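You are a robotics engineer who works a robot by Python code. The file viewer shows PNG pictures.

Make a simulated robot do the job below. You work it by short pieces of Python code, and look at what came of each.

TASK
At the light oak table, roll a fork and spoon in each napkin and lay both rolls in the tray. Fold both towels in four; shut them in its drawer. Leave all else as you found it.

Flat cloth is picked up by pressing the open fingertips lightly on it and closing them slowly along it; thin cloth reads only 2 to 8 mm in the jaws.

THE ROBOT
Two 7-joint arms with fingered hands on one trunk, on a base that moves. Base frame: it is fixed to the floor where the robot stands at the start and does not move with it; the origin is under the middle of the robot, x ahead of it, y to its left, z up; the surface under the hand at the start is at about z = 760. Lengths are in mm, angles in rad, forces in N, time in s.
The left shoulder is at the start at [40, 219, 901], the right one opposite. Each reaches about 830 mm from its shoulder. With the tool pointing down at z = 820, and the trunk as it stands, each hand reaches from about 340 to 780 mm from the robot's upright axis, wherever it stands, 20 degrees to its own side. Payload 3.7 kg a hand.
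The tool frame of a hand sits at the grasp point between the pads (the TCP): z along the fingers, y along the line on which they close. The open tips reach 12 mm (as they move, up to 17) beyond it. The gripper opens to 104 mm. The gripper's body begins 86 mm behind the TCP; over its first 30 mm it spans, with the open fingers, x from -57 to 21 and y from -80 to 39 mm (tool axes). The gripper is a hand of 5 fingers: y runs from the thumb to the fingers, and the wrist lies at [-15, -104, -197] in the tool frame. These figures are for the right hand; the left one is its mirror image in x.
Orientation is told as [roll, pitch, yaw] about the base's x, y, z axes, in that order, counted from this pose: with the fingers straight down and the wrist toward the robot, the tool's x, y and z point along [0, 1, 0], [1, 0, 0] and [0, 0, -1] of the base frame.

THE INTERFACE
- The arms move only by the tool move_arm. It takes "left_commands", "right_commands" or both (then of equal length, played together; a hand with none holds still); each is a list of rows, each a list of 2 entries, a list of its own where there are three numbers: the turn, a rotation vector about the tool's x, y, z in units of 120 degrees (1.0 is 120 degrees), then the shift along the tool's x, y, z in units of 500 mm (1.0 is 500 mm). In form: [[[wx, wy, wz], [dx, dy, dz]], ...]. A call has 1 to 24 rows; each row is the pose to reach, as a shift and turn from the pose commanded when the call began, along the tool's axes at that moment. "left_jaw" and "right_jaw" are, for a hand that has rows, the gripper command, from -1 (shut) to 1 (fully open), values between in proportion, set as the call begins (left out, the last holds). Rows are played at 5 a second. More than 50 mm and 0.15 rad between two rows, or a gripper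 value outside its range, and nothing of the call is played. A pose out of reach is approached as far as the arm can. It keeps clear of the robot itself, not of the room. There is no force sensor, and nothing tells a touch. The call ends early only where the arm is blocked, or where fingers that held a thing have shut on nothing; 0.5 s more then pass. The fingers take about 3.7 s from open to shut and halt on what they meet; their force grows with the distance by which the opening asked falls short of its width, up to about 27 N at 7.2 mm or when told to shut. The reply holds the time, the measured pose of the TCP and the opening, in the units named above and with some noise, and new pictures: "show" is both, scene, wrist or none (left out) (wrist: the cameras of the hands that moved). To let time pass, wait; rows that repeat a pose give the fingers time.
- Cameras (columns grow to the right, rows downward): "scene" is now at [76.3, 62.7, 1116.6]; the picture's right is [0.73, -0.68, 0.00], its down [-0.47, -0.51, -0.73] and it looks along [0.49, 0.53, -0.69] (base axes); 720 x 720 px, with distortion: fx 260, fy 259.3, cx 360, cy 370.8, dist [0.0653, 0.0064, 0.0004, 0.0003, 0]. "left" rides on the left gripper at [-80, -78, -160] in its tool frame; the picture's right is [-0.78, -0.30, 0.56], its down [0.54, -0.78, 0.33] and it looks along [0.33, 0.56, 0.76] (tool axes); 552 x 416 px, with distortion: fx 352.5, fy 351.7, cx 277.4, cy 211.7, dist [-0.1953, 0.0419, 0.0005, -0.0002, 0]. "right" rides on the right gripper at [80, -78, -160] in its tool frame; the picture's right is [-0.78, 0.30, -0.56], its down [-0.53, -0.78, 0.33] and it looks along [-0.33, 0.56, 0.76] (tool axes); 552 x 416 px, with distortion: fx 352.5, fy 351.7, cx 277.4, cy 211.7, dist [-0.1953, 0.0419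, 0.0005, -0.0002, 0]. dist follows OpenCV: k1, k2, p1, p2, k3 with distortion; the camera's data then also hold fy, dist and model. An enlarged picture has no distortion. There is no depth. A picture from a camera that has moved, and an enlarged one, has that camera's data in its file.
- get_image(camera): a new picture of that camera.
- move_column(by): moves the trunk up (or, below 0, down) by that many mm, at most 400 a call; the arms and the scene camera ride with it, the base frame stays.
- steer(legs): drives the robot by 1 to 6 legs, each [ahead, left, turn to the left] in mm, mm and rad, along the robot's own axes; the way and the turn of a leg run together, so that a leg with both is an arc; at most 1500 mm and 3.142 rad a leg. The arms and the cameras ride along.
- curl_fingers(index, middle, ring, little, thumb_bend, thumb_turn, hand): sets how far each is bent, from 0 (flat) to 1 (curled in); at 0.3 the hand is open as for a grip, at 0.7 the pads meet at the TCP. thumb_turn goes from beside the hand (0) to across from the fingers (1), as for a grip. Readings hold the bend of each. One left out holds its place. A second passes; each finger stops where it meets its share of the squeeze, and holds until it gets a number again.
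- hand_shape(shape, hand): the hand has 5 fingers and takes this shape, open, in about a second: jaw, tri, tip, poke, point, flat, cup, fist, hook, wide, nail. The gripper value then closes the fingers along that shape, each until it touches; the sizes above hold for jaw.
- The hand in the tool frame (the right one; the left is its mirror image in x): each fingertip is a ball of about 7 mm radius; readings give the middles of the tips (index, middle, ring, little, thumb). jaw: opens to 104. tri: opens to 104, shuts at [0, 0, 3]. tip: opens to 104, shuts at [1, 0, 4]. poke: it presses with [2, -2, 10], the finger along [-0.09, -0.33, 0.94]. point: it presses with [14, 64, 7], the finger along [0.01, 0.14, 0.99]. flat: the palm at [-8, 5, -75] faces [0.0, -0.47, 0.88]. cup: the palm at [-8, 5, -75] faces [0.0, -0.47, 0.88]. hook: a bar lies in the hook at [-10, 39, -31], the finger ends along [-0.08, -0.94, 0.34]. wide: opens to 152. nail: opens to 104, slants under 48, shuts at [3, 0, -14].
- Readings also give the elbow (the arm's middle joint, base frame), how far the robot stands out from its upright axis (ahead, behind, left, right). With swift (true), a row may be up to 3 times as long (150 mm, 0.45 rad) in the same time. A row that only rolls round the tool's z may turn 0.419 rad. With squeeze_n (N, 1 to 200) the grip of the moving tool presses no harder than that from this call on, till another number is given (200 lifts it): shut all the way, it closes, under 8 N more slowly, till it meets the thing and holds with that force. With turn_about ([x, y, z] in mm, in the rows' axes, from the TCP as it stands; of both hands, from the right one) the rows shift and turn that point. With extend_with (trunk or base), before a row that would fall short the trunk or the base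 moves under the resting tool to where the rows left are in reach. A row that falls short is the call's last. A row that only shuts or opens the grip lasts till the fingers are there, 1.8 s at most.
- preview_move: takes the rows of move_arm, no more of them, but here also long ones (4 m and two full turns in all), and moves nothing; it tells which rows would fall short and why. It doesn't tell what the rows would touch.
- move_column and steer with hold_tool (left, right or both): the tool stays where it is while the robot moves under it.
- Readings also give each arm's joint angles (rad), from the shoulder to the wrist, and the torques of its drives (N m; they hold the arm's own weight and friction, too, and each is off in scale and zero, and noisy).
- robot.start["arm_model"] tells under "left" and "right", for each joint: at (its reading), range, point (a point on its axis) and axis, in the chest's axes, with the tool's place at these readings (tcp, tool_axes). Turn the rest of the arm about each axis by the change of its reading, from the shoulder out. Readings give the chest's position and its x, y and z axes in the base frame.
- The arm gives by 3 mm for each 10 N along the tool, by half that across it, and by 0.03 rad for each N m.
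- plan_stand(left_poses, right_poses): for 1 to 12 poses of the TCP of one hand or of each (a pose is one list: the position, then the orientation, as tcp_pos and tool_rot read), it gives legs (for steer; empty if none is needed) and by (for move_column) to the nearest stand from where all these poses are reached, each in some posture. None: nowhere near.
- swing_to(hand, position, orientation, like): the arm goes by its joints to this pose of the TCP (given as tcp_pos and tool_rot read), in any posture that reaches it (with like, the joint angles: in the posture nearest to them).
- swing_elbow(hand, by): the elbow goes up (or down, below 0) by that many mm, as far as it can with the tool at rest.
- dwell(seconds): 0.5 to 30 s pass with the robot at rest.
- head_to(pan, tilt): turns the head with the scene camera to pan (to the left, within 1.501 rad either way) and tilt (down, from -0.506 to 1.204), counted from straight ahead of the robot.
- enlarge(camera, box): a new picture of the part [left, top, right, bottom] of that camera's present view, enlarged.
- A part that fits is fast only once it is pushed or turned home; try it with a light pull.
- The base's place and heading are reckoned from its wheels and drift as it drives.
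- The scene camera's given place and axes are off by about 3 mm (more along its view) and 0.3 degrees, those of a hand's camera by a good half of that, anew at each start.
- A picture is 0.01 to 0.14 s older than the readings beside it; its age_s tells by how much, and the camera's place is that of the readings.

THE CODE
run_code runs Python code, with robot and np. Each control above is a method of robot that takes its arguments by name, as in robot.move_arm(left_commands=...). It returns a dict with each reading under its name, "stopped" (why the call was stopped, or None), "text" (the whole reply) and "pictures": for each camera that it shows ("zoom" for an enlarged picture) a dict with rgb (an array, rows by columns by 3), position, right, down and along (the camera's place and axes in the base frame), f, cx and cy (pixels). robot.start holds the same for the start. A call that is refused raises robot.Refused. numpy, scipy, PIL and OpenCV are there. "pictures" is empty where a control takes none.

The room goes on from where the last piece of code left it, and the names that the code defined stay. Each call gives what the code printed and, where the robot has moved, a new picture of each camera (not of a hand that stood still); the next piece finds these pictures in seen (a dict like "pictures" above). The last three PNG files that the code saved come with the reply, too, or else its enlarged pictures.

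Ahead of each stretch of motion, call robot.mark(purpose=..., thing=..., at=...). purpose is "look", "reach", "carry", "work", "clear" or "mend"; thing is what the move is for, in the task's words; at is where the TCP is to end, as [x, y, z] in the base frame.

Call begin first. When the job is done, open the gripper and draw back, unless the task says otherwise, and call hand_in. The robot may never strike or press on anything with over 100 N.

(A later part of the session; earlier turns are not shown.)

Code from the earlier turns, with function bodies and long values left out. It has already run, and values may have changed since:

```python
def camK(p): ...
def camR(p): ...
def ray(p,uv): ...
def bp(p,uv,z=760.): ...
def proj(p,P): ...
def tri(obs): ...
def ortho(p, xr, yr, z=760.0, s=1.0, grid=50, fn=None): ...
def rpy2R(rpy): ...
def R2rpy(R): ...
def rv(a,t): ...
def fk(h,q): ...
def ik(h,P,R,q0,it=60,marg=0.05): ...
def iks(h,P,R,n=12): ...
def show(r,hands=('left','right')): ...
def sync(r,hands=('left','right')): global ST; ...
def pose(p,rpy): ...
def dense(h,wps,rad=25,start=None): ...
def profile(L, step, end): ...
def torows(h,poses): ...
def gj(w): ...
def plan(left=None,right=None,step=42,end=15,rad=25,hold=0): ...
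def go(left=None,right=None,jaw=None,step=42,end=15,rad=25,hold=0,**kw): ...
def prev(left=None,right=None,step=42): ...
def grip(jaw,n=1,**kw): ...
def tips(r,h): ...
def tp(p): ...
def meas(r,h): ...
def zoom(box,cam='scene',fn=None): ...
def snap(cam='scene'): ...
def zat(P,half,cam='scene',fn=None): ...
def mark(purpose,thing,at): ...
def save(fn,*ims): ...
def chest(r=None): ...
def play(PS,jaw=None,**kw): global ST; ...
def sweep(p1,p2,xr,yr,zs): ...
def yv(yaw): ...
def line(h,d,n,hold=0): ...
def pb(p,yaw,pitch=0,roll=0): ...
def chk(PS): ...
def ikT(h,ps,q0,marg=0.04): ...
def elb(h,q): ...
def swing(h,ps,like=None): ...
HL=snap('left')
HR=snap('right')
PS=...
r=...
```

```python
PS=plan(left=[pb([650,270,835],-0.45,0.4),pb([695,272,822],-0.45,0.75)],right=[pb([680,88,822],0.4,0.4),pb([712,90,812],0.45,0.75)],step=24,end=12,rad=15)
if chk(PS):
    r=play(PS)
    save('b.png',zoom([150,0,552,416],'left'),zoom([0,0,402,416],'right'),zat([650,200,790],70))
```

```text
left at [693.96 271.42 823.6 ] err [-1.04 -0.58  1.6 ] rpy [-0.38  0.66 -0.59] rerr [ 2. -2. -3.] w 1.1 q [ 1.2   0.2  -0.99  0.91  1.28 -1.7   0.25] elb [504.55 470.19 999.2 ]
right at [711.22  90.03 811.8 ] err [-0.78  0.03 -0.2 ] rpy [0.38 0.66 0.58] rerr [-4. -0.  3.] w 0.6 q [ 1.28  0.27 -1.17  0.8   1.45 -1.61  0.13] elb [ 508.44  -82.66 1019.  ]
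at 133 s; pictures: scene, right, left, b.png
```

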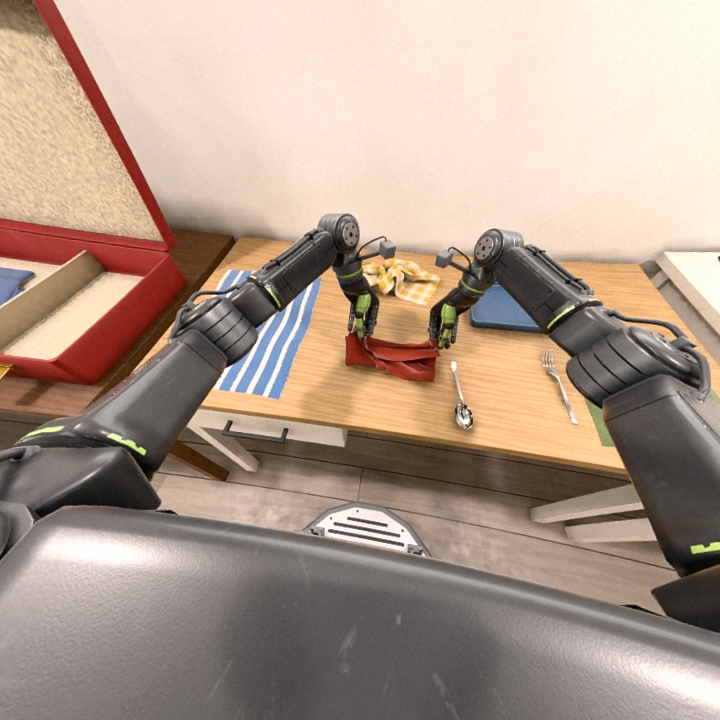

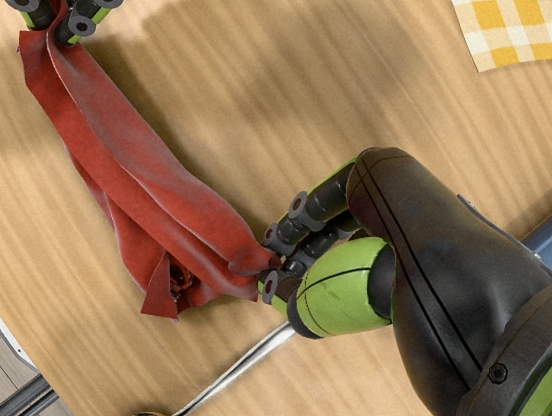

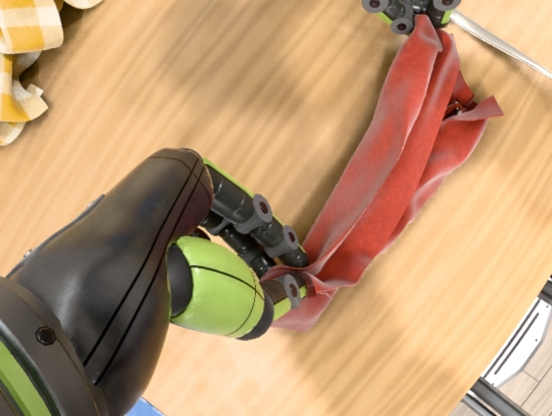

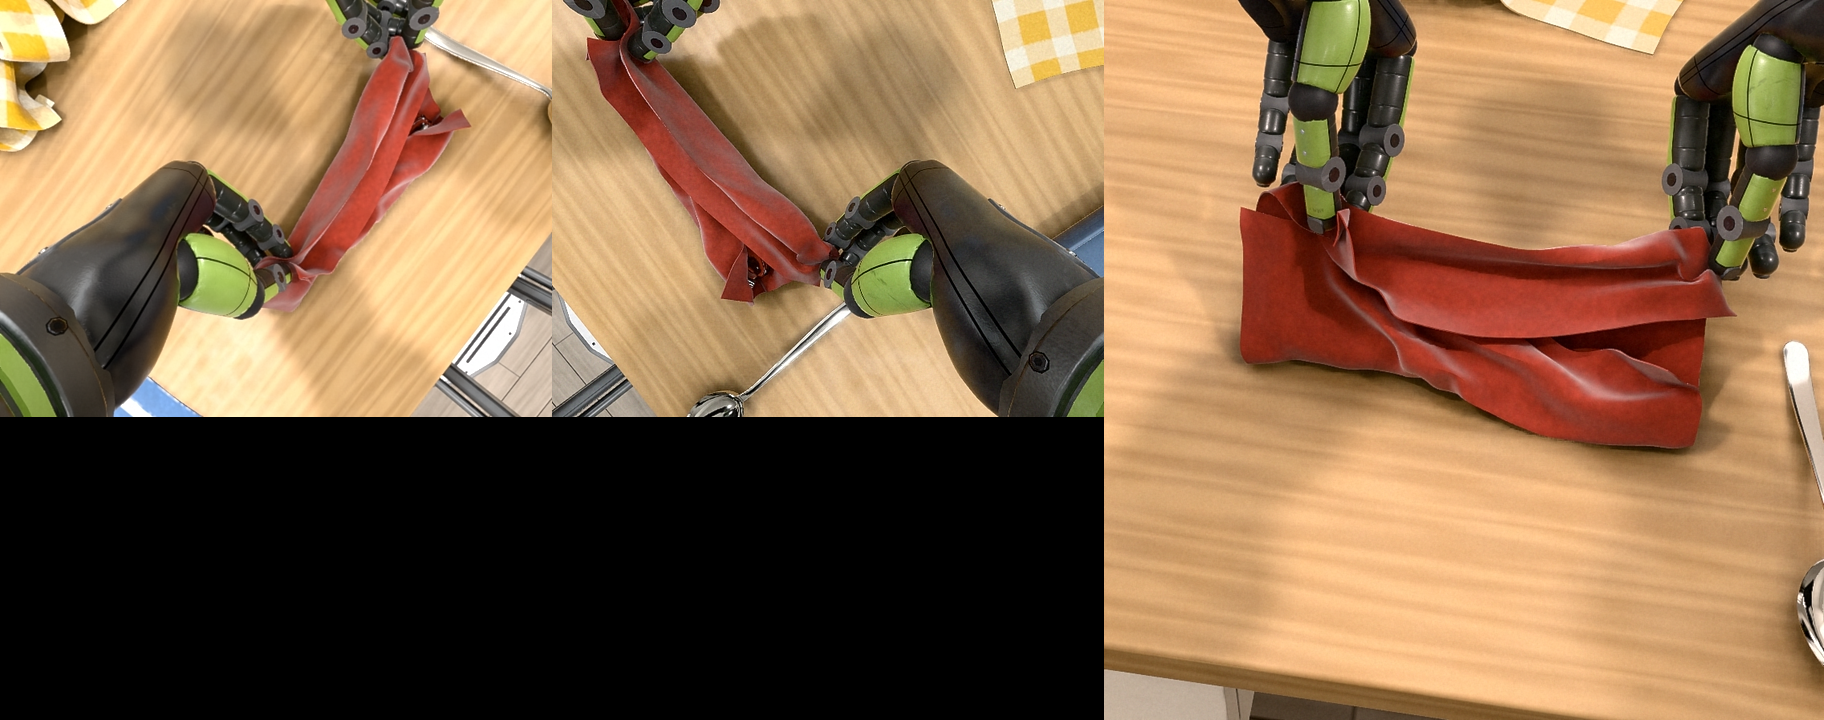

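```python
PS=plan(left=[pb([712,274,805],-0.45,0.8),pb([718,276,783],-0.45,0.8)],right=[pb([730,90,802],0.45,0.75),pb([742,90,786],0.45,0.7)],step=12,end=8,rad=15)
if chk(PS):
    r=play(PS)
    a=zat([680,200,790],70)
    r=play({'left':line('left',[3,0,6],3,1),'right':line('right',[3,0,5],3,1)},jaw={'left':26,'right':26})
    PS=plan(left=[pb([745,278,790],-0.45,0.5),pb([775,280,825],-0.45,0.1)],right=[pb([765,88,792],0.45,0.45),pb([790,86,828],0.45,0.1)],step=30,end=20,rad=15)
    if chk(PS): r=play(PS,jaw={'left':44,'right':44})
    S5=zat([680,200,770],70)
    save('a.png',a,S5)
    save('b.png',ortho(snap('left'),(600,800),(40,340),762,2.8,20),ortho(snap('right'),(600,800),(40,340),765,2.8,20))
```

```text
left at [717.29 275.   784.  ] err [-0.71 -1.    1.  ] rpy [-0.42  0.7  -0.61] rerr [-0.  1. -1.] w 0.0 q [ 1.27  0.02 -1.    0.43  1.26 -1.61 -0.01] elb [ 513.79  413.25 1016.9 ]
right at [741.8   89.87 785.9 ] err [-0.2  -0.13 -0.1 ] rpy [0.35 0.62 0.56] rerr [-2.  3. -0.] w 0.6 q [ 1.3   0.14 -1.17  0.49  1.41 -1.52 -0.06] elb [ 516.34  -40.24 1024.9 ]
left at [720.16 274.59 790.2 ] err [-0.84 -1.41  1.2 ] rpy [-0.42  0.7  -0.61] rerr [-0.  1. -1.] w 25.2 q [ 1.29  0.01 -1.    0.38  1.26 -1.61 -0.03] elb [ 514.99  408.13 1023.  ]
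right at [745.29  90.28 791.1 ] err [0.29 0.28 0.1 ] rpy [0.35 0.62 0.56] rerr [-2.  3.  2.] w 24.6 q [ 1.32  0.12 -1.17  0.43  1.41 -1.52 -0.08] elb [ 518.26  -33.75 1031.  ]
left at [772.85 278.68 826.4 ] err [-2.15 -1.32  1.4 ] rpy [-0.04  0.09 -0.45] rerr [3. 3. 1.] w 40.9 q [ 1.13  0.38 -1.04  1.32  0.94 -1.24  0.34] elb [483.93 524.5  982.  ]
right at [788.59  85.8  827.9 ] err [-1.41 -0.2  -0.1 ] rpy [0.04 0.09 0.45] rerr [ 0.  2. -0.] w 43.1 q [ 1.24  0.49 -1.21  1.26  1.12 -1.12  0.29] elb [ 484.16 -148.21 1014.2 ]
at 139 s; pictures: scene, right, left, a.png, b.png
```

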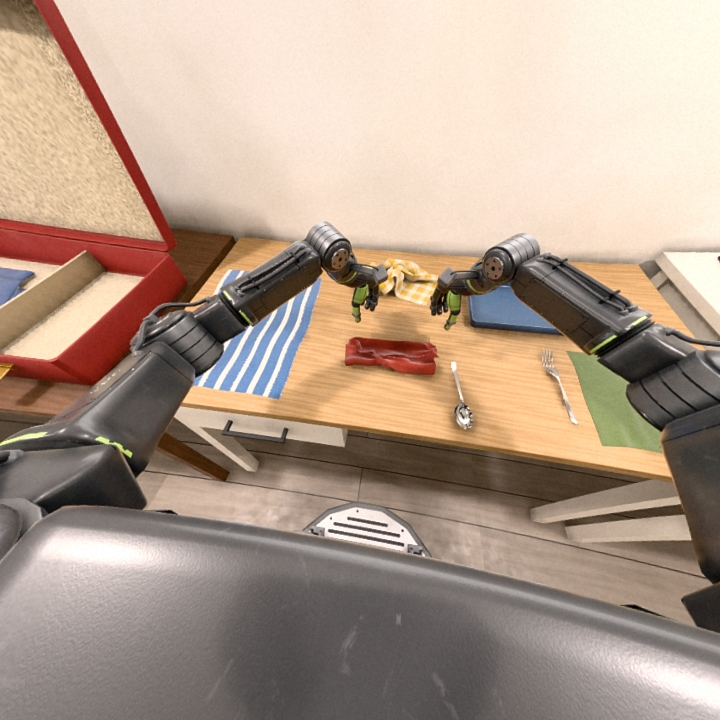

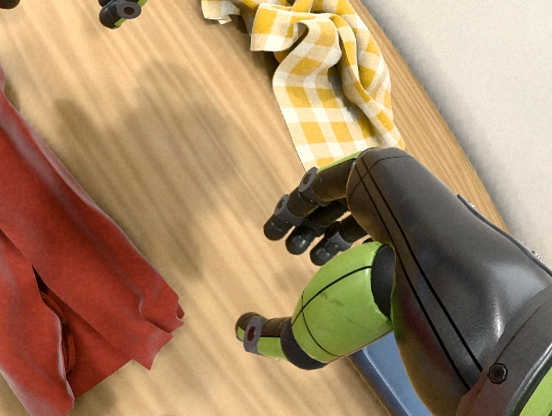

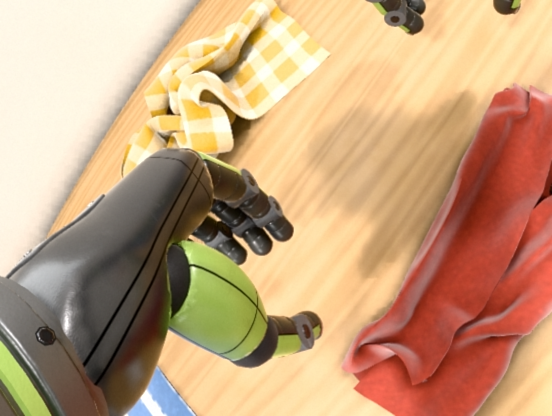

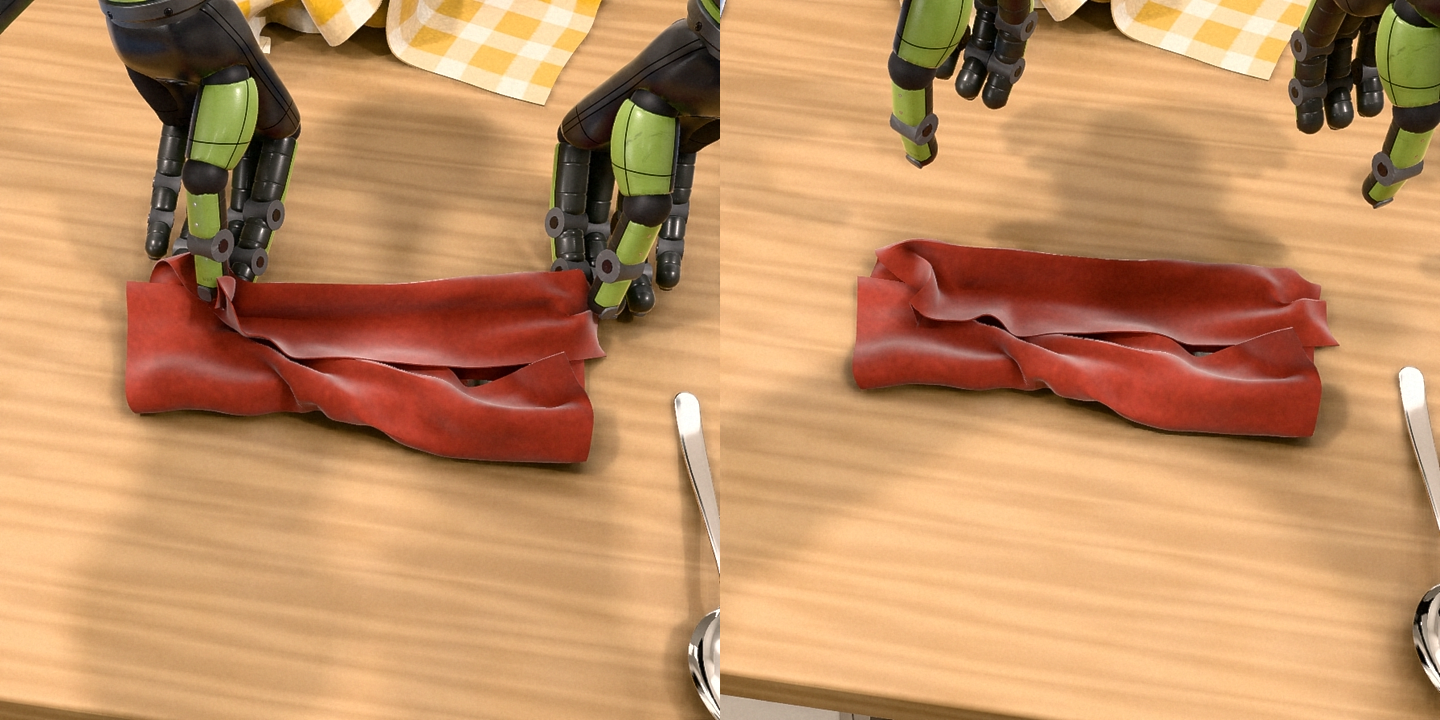

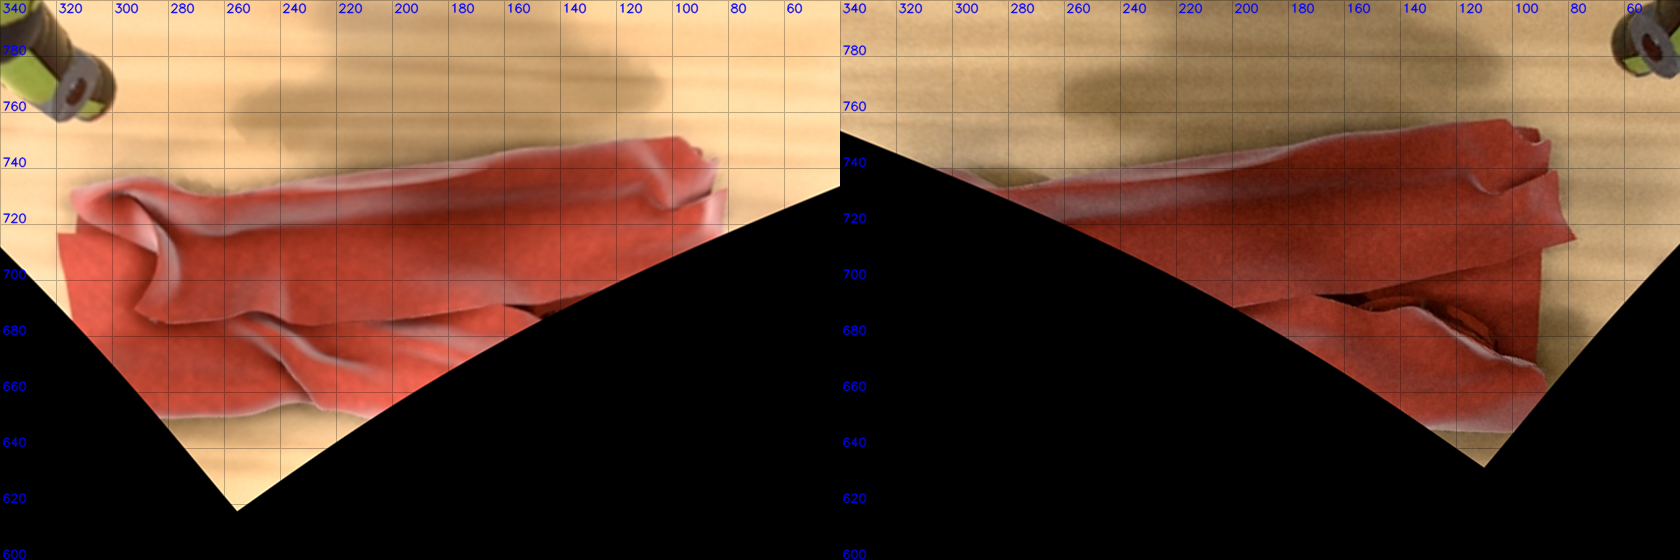

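```python
ZRa=zoom([0,230,240,410],'right');ZLa=zoom([320,260,528,416],'left');ZLb=zoom([420,60,552,260],'left')
Sa=zat([705,105,770],25);Sb=zat([700,285,770],25)
save('a.png',ZRa,ZLa,ZLb);save('b.png',Sb,Sa)
```

```text
at 139 s; pictures: a.png, b.png
```

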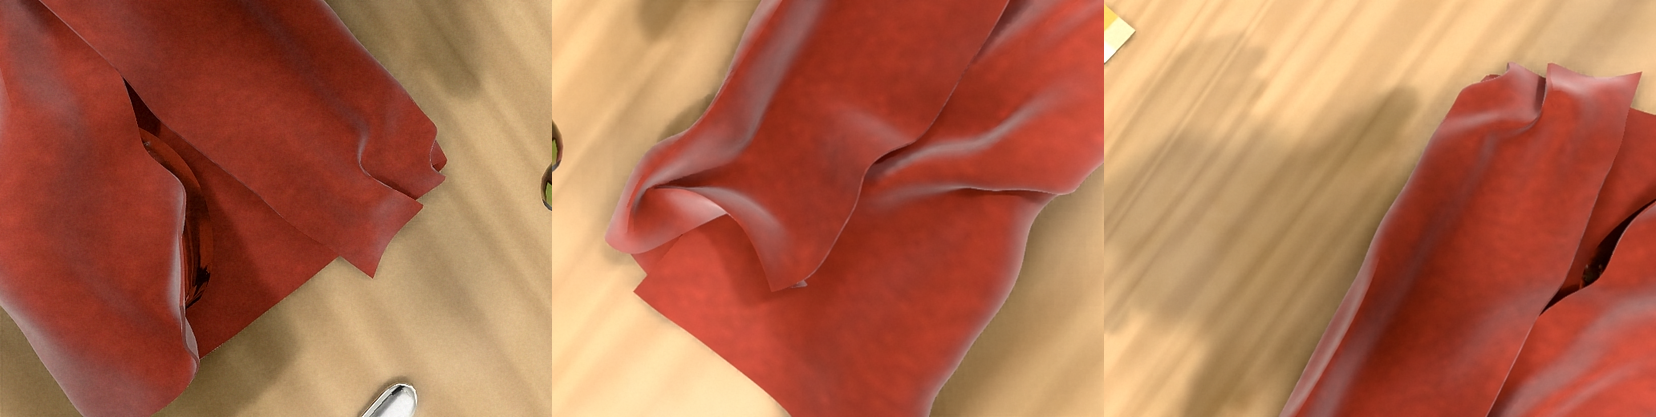

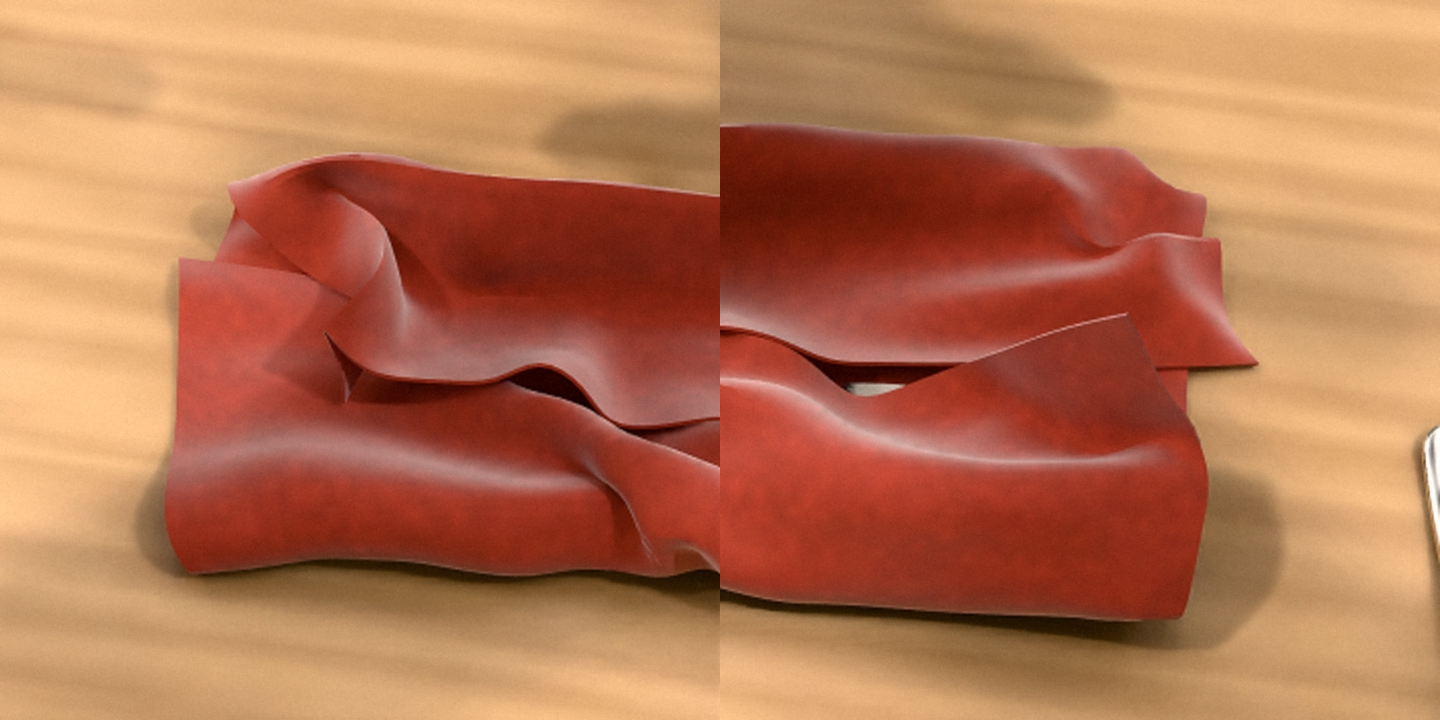

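```python
mark('mend','the red napkin, pinch the corners of its outer flap',[703,283,772])
PS=plan(left=[pose([704,284,812],[0,0.06,-1.45]),pose([704,284,771],[0,0.06,-1.45])],right=[pose([723,92,815],[0,0,1.45]),pose([723,92,774],[0,0,1.45])],step=36,end=4,rad=15)
if chk(PS):
    r=play(PS,jaw={'left':44,'right':44})
    print(tips(r,'left')[[0,1,2,4]],tips(r,'right')[[0,1,2,4]])
    save('a.png',zoom([180,150,420,390],'left'),zoom([130,150,370,390],'right'),zat([700,190,770],60))
```

```text
left at [702.06 282.29 772.  ] err [-1.94 -1.71  1.  ] rpy [ 0.    0.06 -1.45] rerr [-2. -2. -1.] w 40.9 q [ 1.02  0.45 -1.03  1.28  1.44 -1.26 -0.83] elb [463.65 544.73 957.  ]
right at [721.57  91.81 775.  ] err [-1.43 -0.19  1.  ] rpy [0.   0.   1.45] rerr [-2.  2. -2.] w 43.4 q [ 1.09  0.52 -1.11  1.19  1.63 -1.19 -0.97] elb [ 465.73 -156.42  977.  ]
[[699.48 252.77 766.  ]
 [716.55 254.88 766.84]
 [733.53 255.96 771.22]
 [699.14 312.49 770.66]] [[718.79 121.57 771.15]
 [736.1  118.93 771.42]
 [751.98 117.78 774.89]
 [718.26  61.78 771.86]]
at 142 s; pictures: scene, right, left, a.png
```

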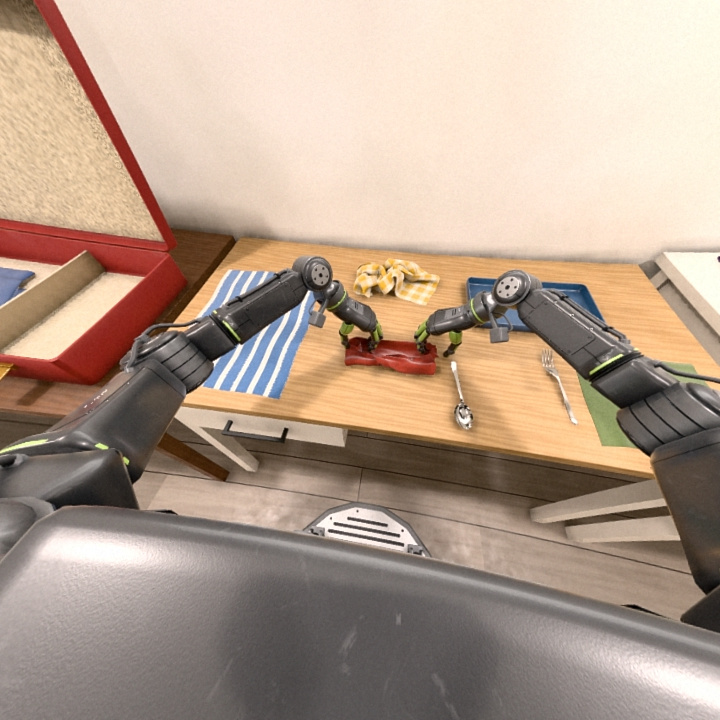

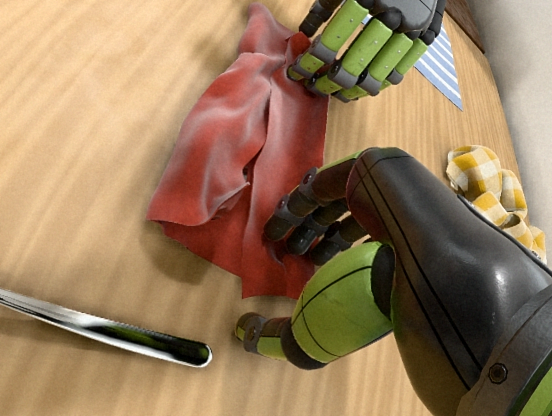

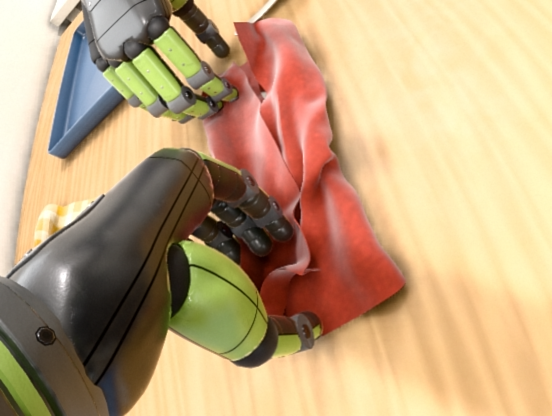

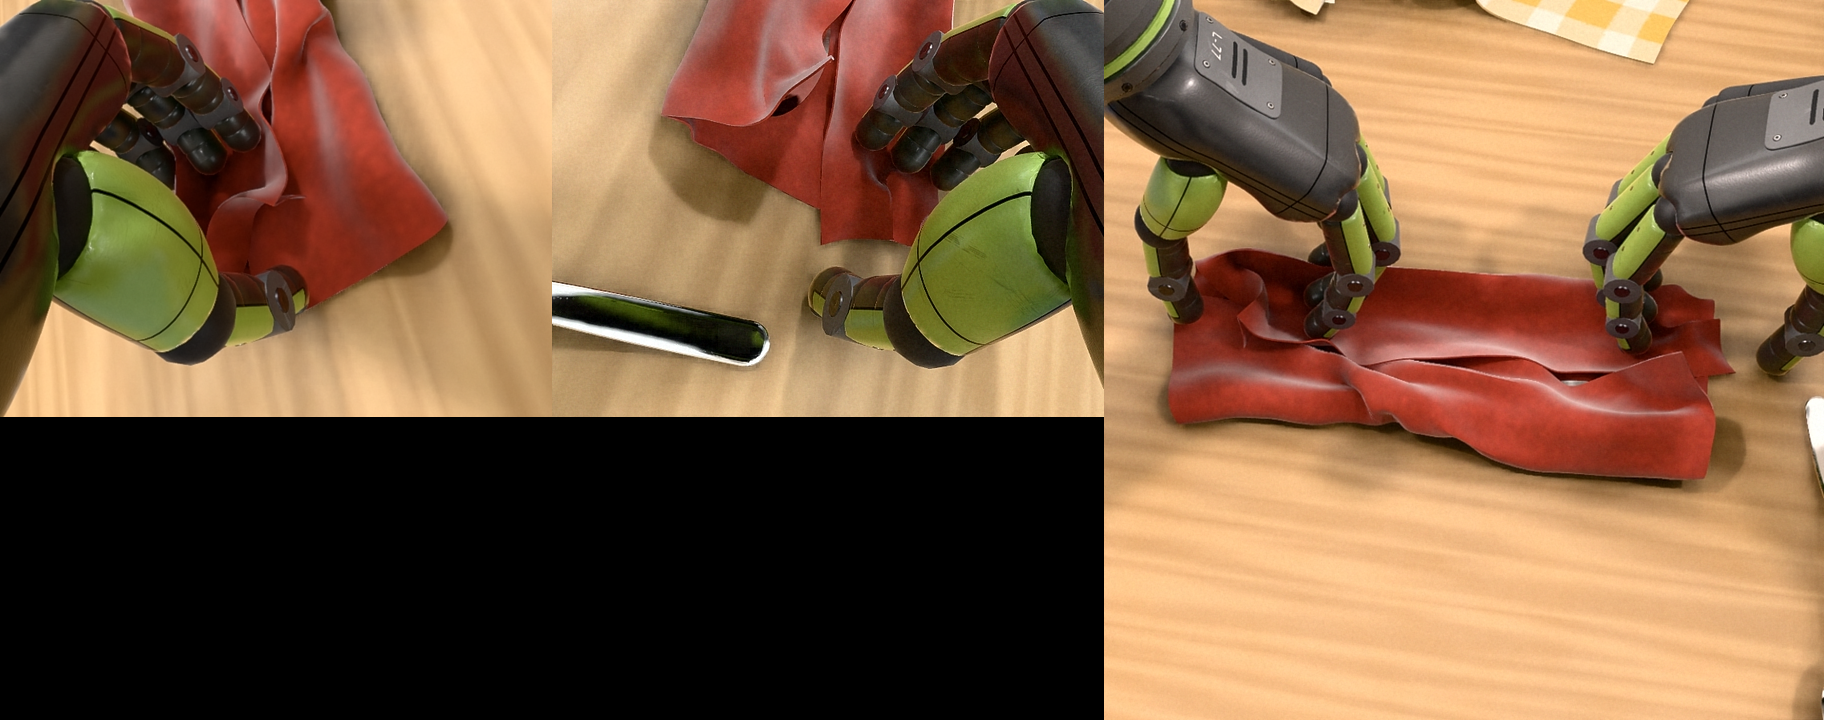

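```python
r=play({'left':line('left',[0,-8,0],5,1),'right':line('right',[1,0,0],5,1)},jaw={'left':13,'right':13},squeeze_n=15)
print(r['left_fingertips'],r['right_fingertips'])
save('a.png',zoom([200,180,380,360],'left'),zoom([170,180,350,360],'right'),zat([700,190,770],60))
```

```text
left at [702.82 274.81 772.4 ] err [-1.18 -1.19  1.4 ] rpy [ 0.    0.06 -1.45] rerr [-2. -2. -1.] w 12.0 q [ 1.03  0.43 -1.03  1.28  1.43 -1.25 -0.82] elb [465.81 539.28 956.9 ]
right at [723.48  91.74 774.5 ] err [-0.52 -0.26  0.5 ] rpy [0.   0.   1.45] rerr [-1.  4. -2.] w 7.8 q [ 1.09  0.51 -1.11  1.17  1.63 -1.2  -0.98] elb [ 467.2  -154.61  976.9 ]
[[-6.1, 12.9, 4.3], [11.7, 14.4, 3.4], [28.6, 14.0, -0.3], [42.1, 16.2, -11.5], [0.1, -14.0, 2.9]] [[6.4, 9.7, 4.3], [-10.6, 11.2, 3.1], [-28.3, 6.7, -0.2], [-43.4, 8.4, -12.2], [-0.6, -10.1, 2.9]]
at 144 s; pictures: scene, right, left, a.png
```

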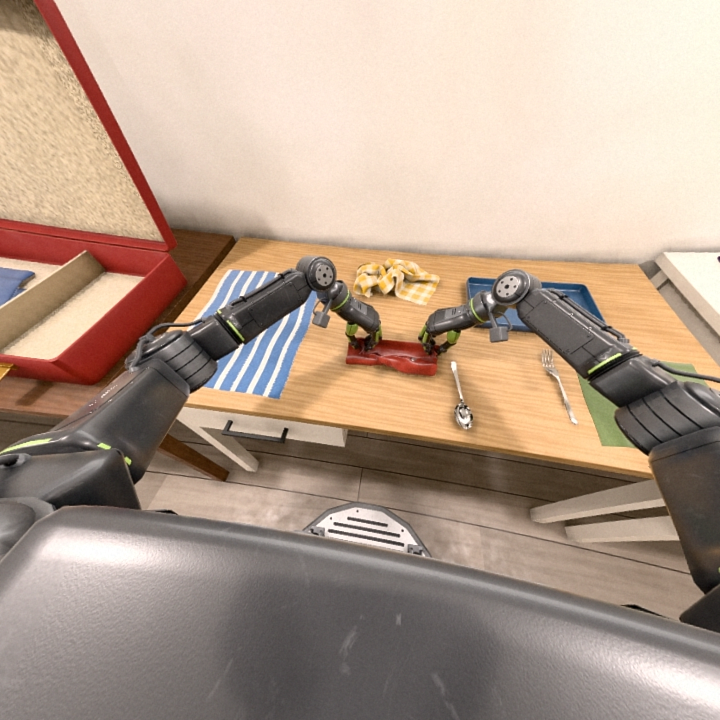

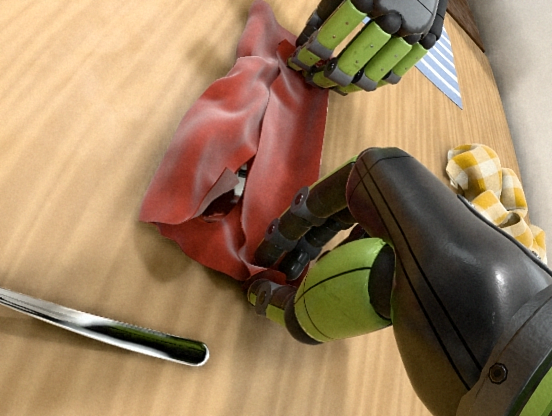

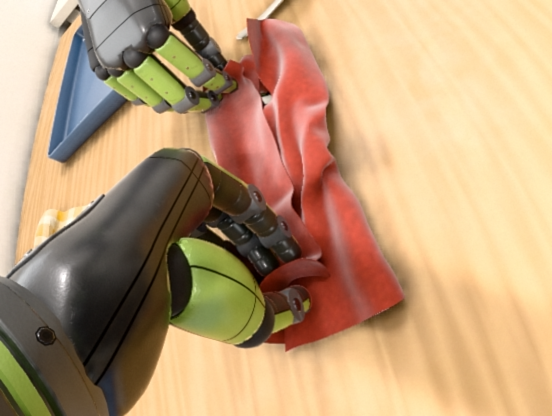

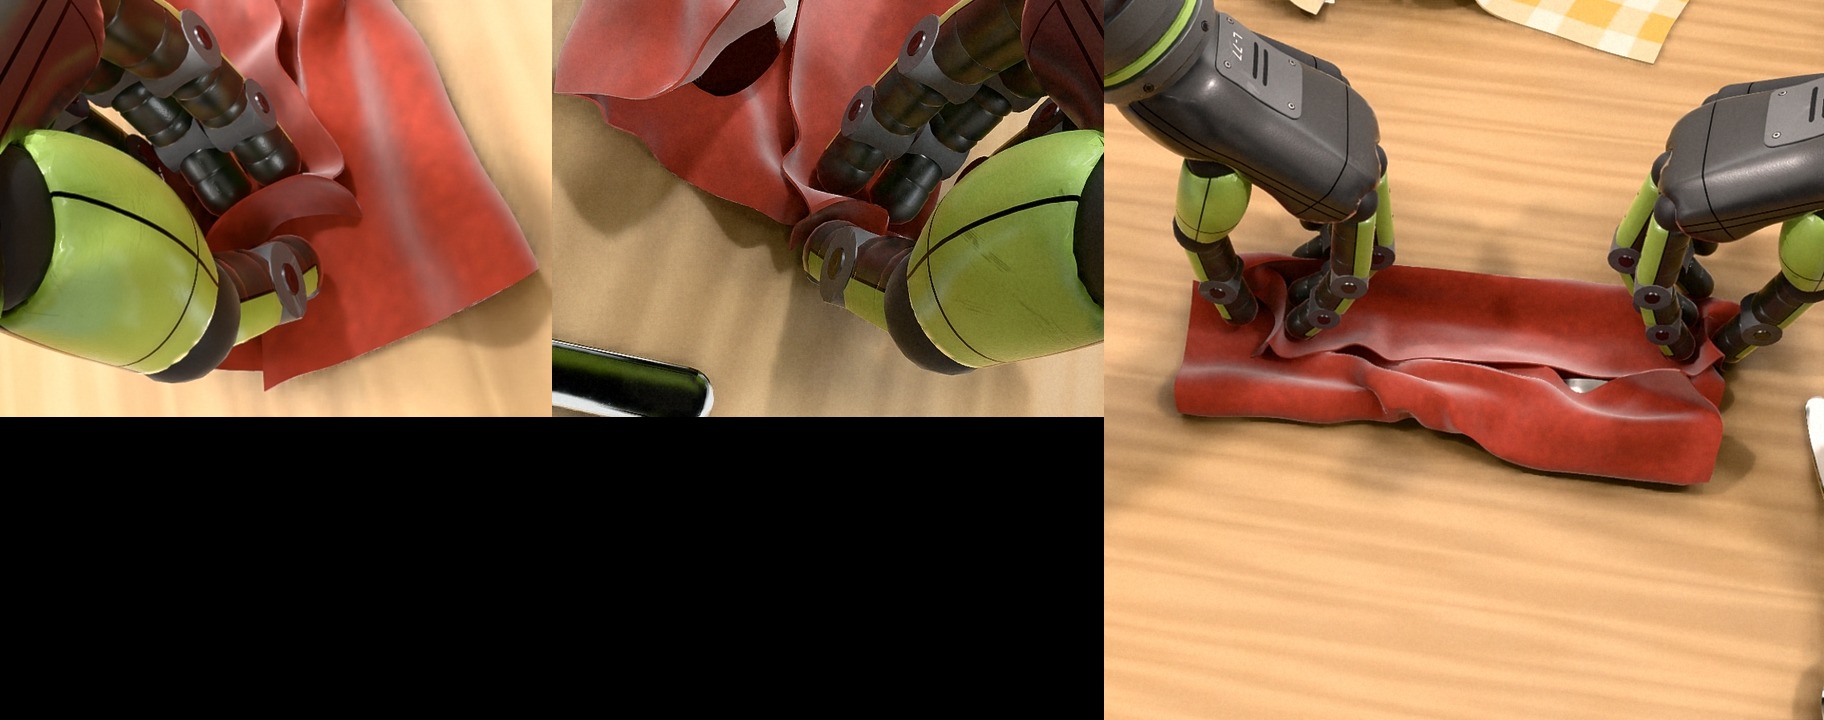

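```python
r=grip({'left':0,'right':0},squeeze_n=15);print(r['left_fingertips'],r['right_fingertips'])
mark('work','the red napkin, roll its far part over the bundle',[620,280,790])
r=go(left=[pose([708,278,815],[0,0.0,-1.45])],right=[pose([722,92,818],[0,0,1.45])],step=14,end=12)
save('a.png',zoom([150,0,552,416],'left'),zoom([0,0,402,416],'right'),zat([700,190,790],60))
```

```text
left at [702.68 274.53 772.7 ] err [-1.32 -1.47  1.7 ] rpy [ 0.    0.06 -1.45] rerr [-2. -2. -1.] w 0.0 q [ 1.03  0.43 -1.03  1.27  1.43 -1.25 -0.82] elb [465.84 538.06 957.  ]
right at [723.68  92.42 774.9 ] err [-0.32  0.42  0.9 ] rpy [0.   0.   1.45] rerr [-1.  4. -2.] w 2.2 q [ 1.09  0.51 -1.11  1.17  1.63 -1.2  -0.98] elb [ 467.32 -153.72  977.9 ]
[[-13.2, 3.1, 4.2], [10.0, 2.9, 5.0], [27.3, 0.4, 0.5], [43.0, 0.6, -12.4], [0.4, -3.4, 3.7]] [[6.3, 9.4, 3.7], [-10.5, 8.1, 4.0], [-27.8, 2.4, -0.3], [-43.4, 5.3, -12.4], [-1.2, -2.8, 0.3]]
left at [706.54 276.82 816.6 ] err [-1.46 -1.18  1.6 ] rpy [-0.    0.   -1.45] rerr [2. 0. 1.] w 0.0 q [ 1.07  0.46 -0.98  1.32  1.49 -1.3  -0.8 ] elb [467.97 548.16 969.  ]
right at [722.21  92.02 817.5 ] err [ 0.21  0.02 -0.5 ] rpy [0.   0.   1.45] rerr [-3.  4. -2.] w 2.2 q [ 1.17  0.54 -1.13  1.24  1.67 -1.24 -0.9 ] elb [ 470.61 -164.08  998.  ]
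at 148 s; pictures: scene, right, left, a.png
```

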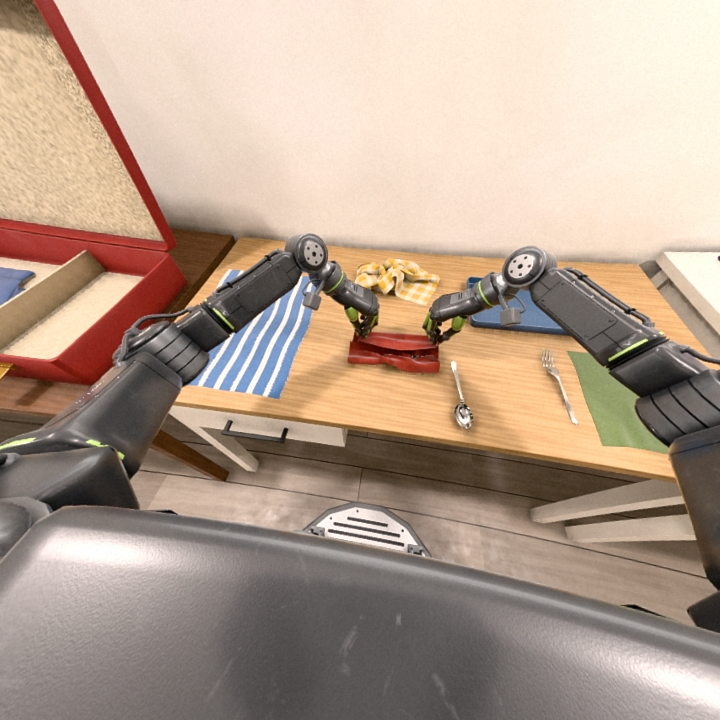

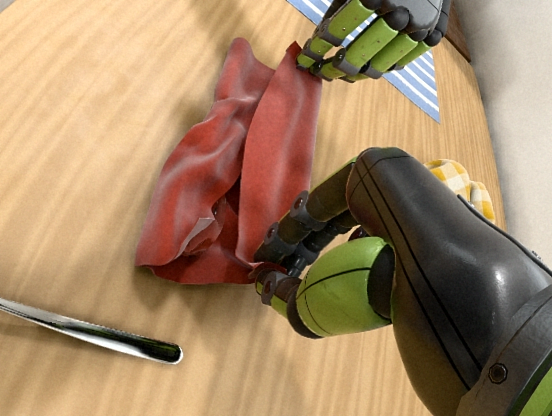

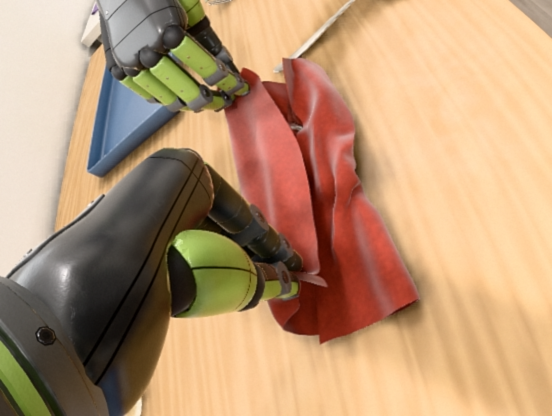

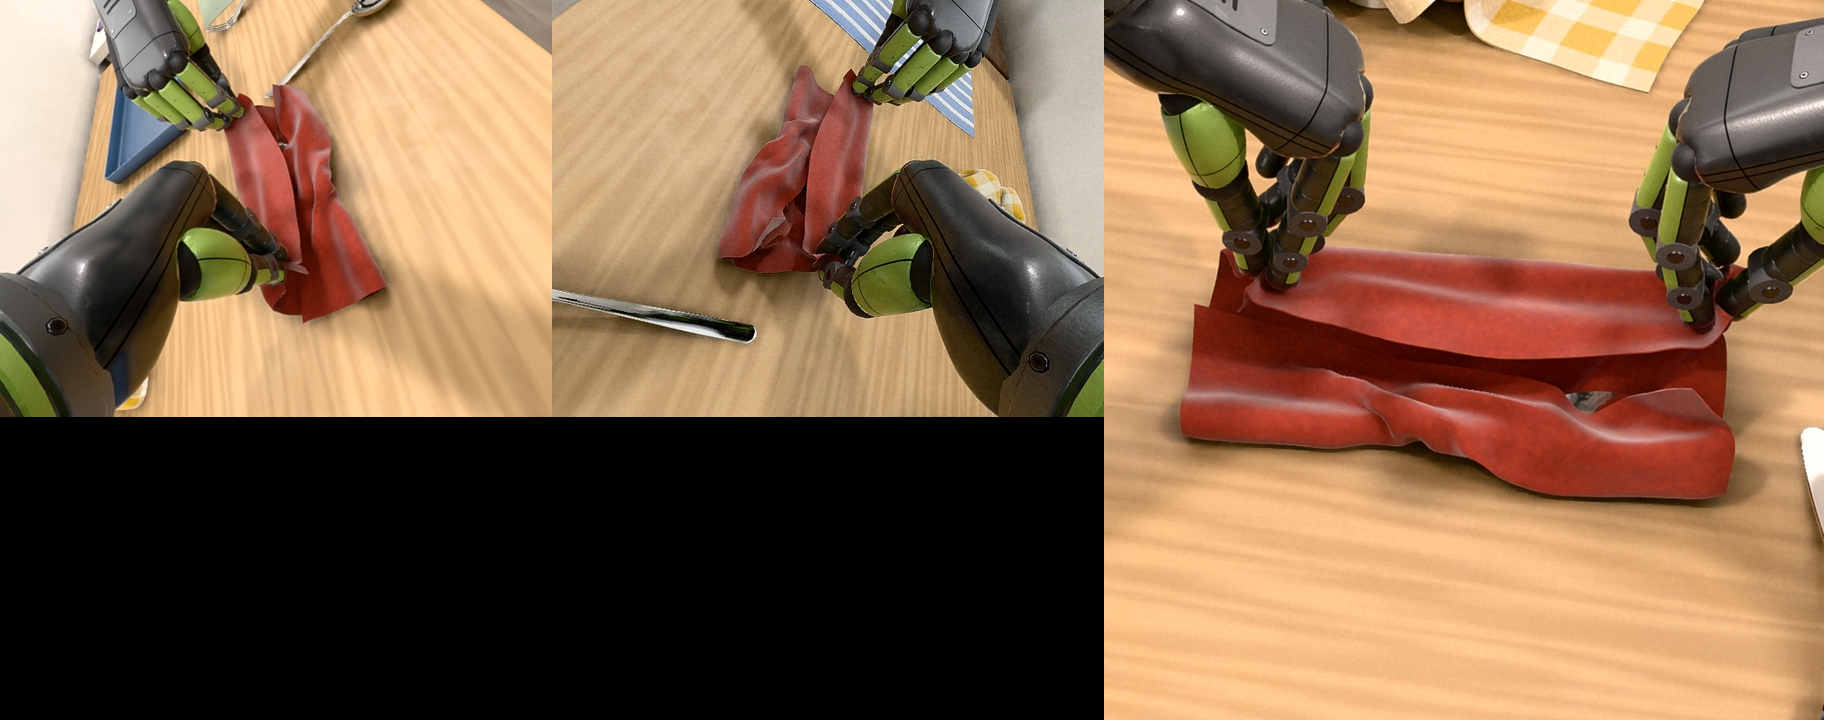

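```python
r=go(left=[pose([690,280,838],[0,0.0,-1.45]),pose([655,280,835],[0,0.0,-1.45]),pose([625,280,805],[0,0.0,-1.45])],right=[pose([700,93,843],[0,0,1.45]),pose([660,94,842],[0,0,1.45]),pose([628,94,812],[0,0,1.45])],step=20,end=12,rad=20)
save('a.png',zoom([150,0,552,416],'left'),zoom([0,0,402,416],'right'),zat([660,190,790],60))
```

```text
left at [623.11 278.88 806.  ] err [-1.89 -1.12  1.  ] rpy [ 0.    0.   -1.45] rerr [0. 0. 1.] w 0.0 q [ 0.94  0.63 -1.    1.72  1.44 -1.23 -0.58] elb [427.39 597.   953.1 ]
right at [627.44  94.57 812.3 ] err [-0.56  0.57  0.3 ] rpy [0.   0.   1.45] rerr [-3.  4. -3.] w 2.2 q [ 1.04  0.76 -1.13  1.72  1.58 -1.15 -0.64] elb [ 424.39 -220.48  985.9 ]
at 150 s; pictures: scene, right, left, a.png
```

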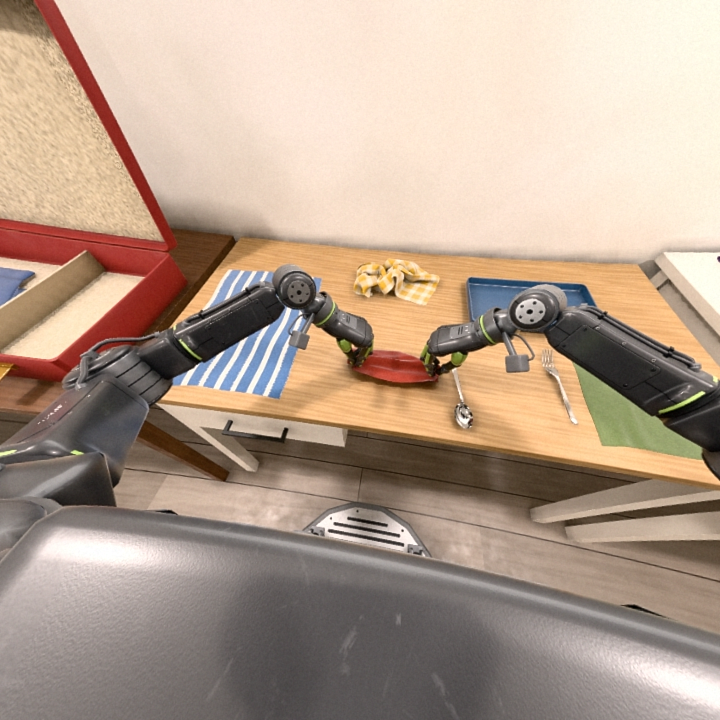

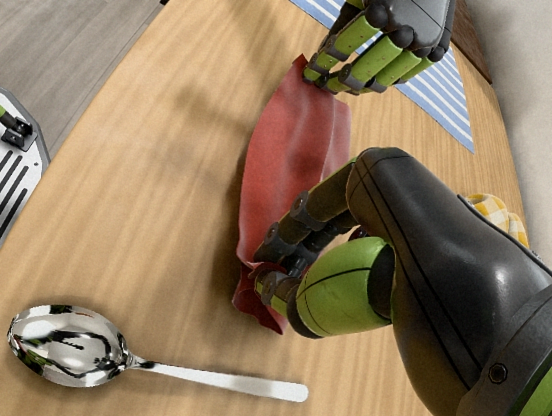

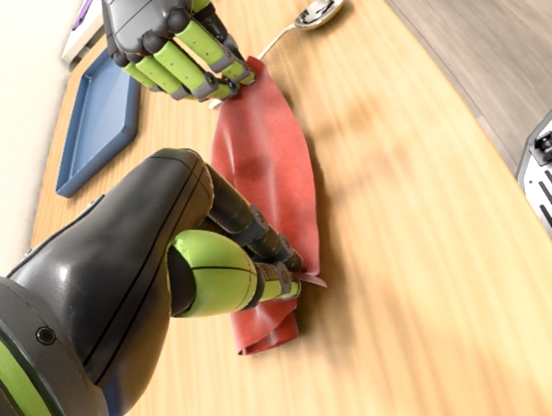

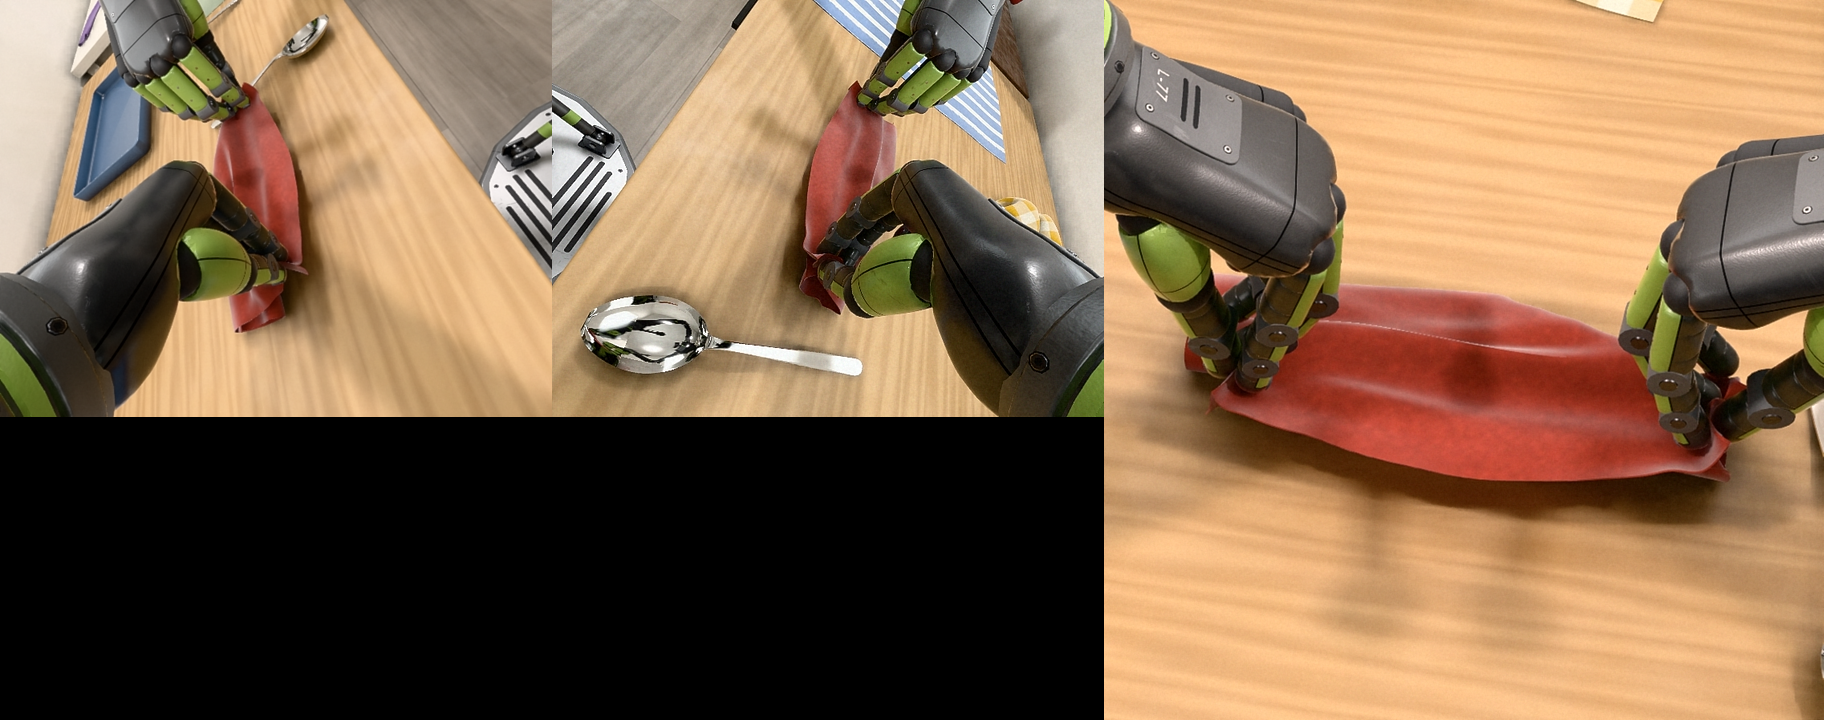

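```python
r=go(left=[pose([608,281,790],[0,0.0,-1.45]),pose([602,281,776],[0,0.0,-1.45])],right=[pose([620,94,803],[0,0,1.45]),pose([617,94,793],[0,0,1.45])],step=10,end=6,rad=10)
a=zat([640,190,780],60)
mark('clear','the red napkin',[590,320,830])
r=grip({'left':26,'right':24})
r=go(left=[pose([592,286,800],[0,0.0,-1.45]),pose([595,330,845],[0,0.0,-1.2])],right=[pose([606,90,815],[0,0,1.45]),pose([600,20,860],[0,0,1.2])],step=30,end=20,rad=15)
S5=zat([640,190,780],60)
save('a.png',a,S5)
save('b.png',zoom([200,0,552,416],'left'),zoom([0,0,350,416],'right'),ortho(S5,(540,740),(40,340),765,2.6,20))
```

```text
left at [600.53 279.13 777.6 ] err [-1.47 -1.87  1.6 ] rpy [ 0.    0.   -1.45] rerr [ 0.  0. -1.] w 0.0 q [ 0.86  0.67 -1.02  1.78  1.39 -1.18 -0.57] elb [410.52 605.54 939.1 ]
right at [617.07  94.11 793.2 ] err [0.07 0.11 0.2 ] rpy [0.   0.   1.45] rerr [-1.  4. -2.] w 2.2 q [ 1.    0.77 -1.14  1.74  1.55 -1.11 -0.65] elb [ 416.02 -223.24  977.8 ]
left at [600.46 279.34 777.6 ] err [-1.54 -1.66  1.6 ] rpy [ 0.    0.   -1.45] rerr [0. 0. 1.] w 26.6 q [ 0.86  0.67 -1.02  1.78  1.39 -1.18 -0.57] elb [410.52 605.54 939.1 ]
right at [616.72  94.47 793.3 ] err [-0.28  0.47  0.3 ] rpy [0.   0.   1.45] rerr [-1.  4. -3.] w 24.9 q [ 1.    0.77 -1.14  1.75  1.55 -1.11 -0.65] elb [ 416.02 -223.24  977.8 ]
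left at [593.47 328.7  846.9 ] err [-1.53 -1.3   1.9 ] rpy [ 0.   0.  -1.2] rerr [0. 0. 2.] w 26.6 q [ 0.9   0.85 -0.91  2.    1.38 -1.22 -0.26] elb [386.77 651.3  973.1 ]
right at [599.65  19.92 860.3 ] err [-0.35 -0.08  0.3 ] rpy [-0.  -0.   1.2] rerr [ 1. -3. -1.] w 24.9 q [ 1.04  1.06 -1.05  1.96  1.6  -1.11 -0.42] elb [ 361.93 -283.17 1023.1 ]
at 154 s; pictures: scene, right, left, a.png, b.png
```

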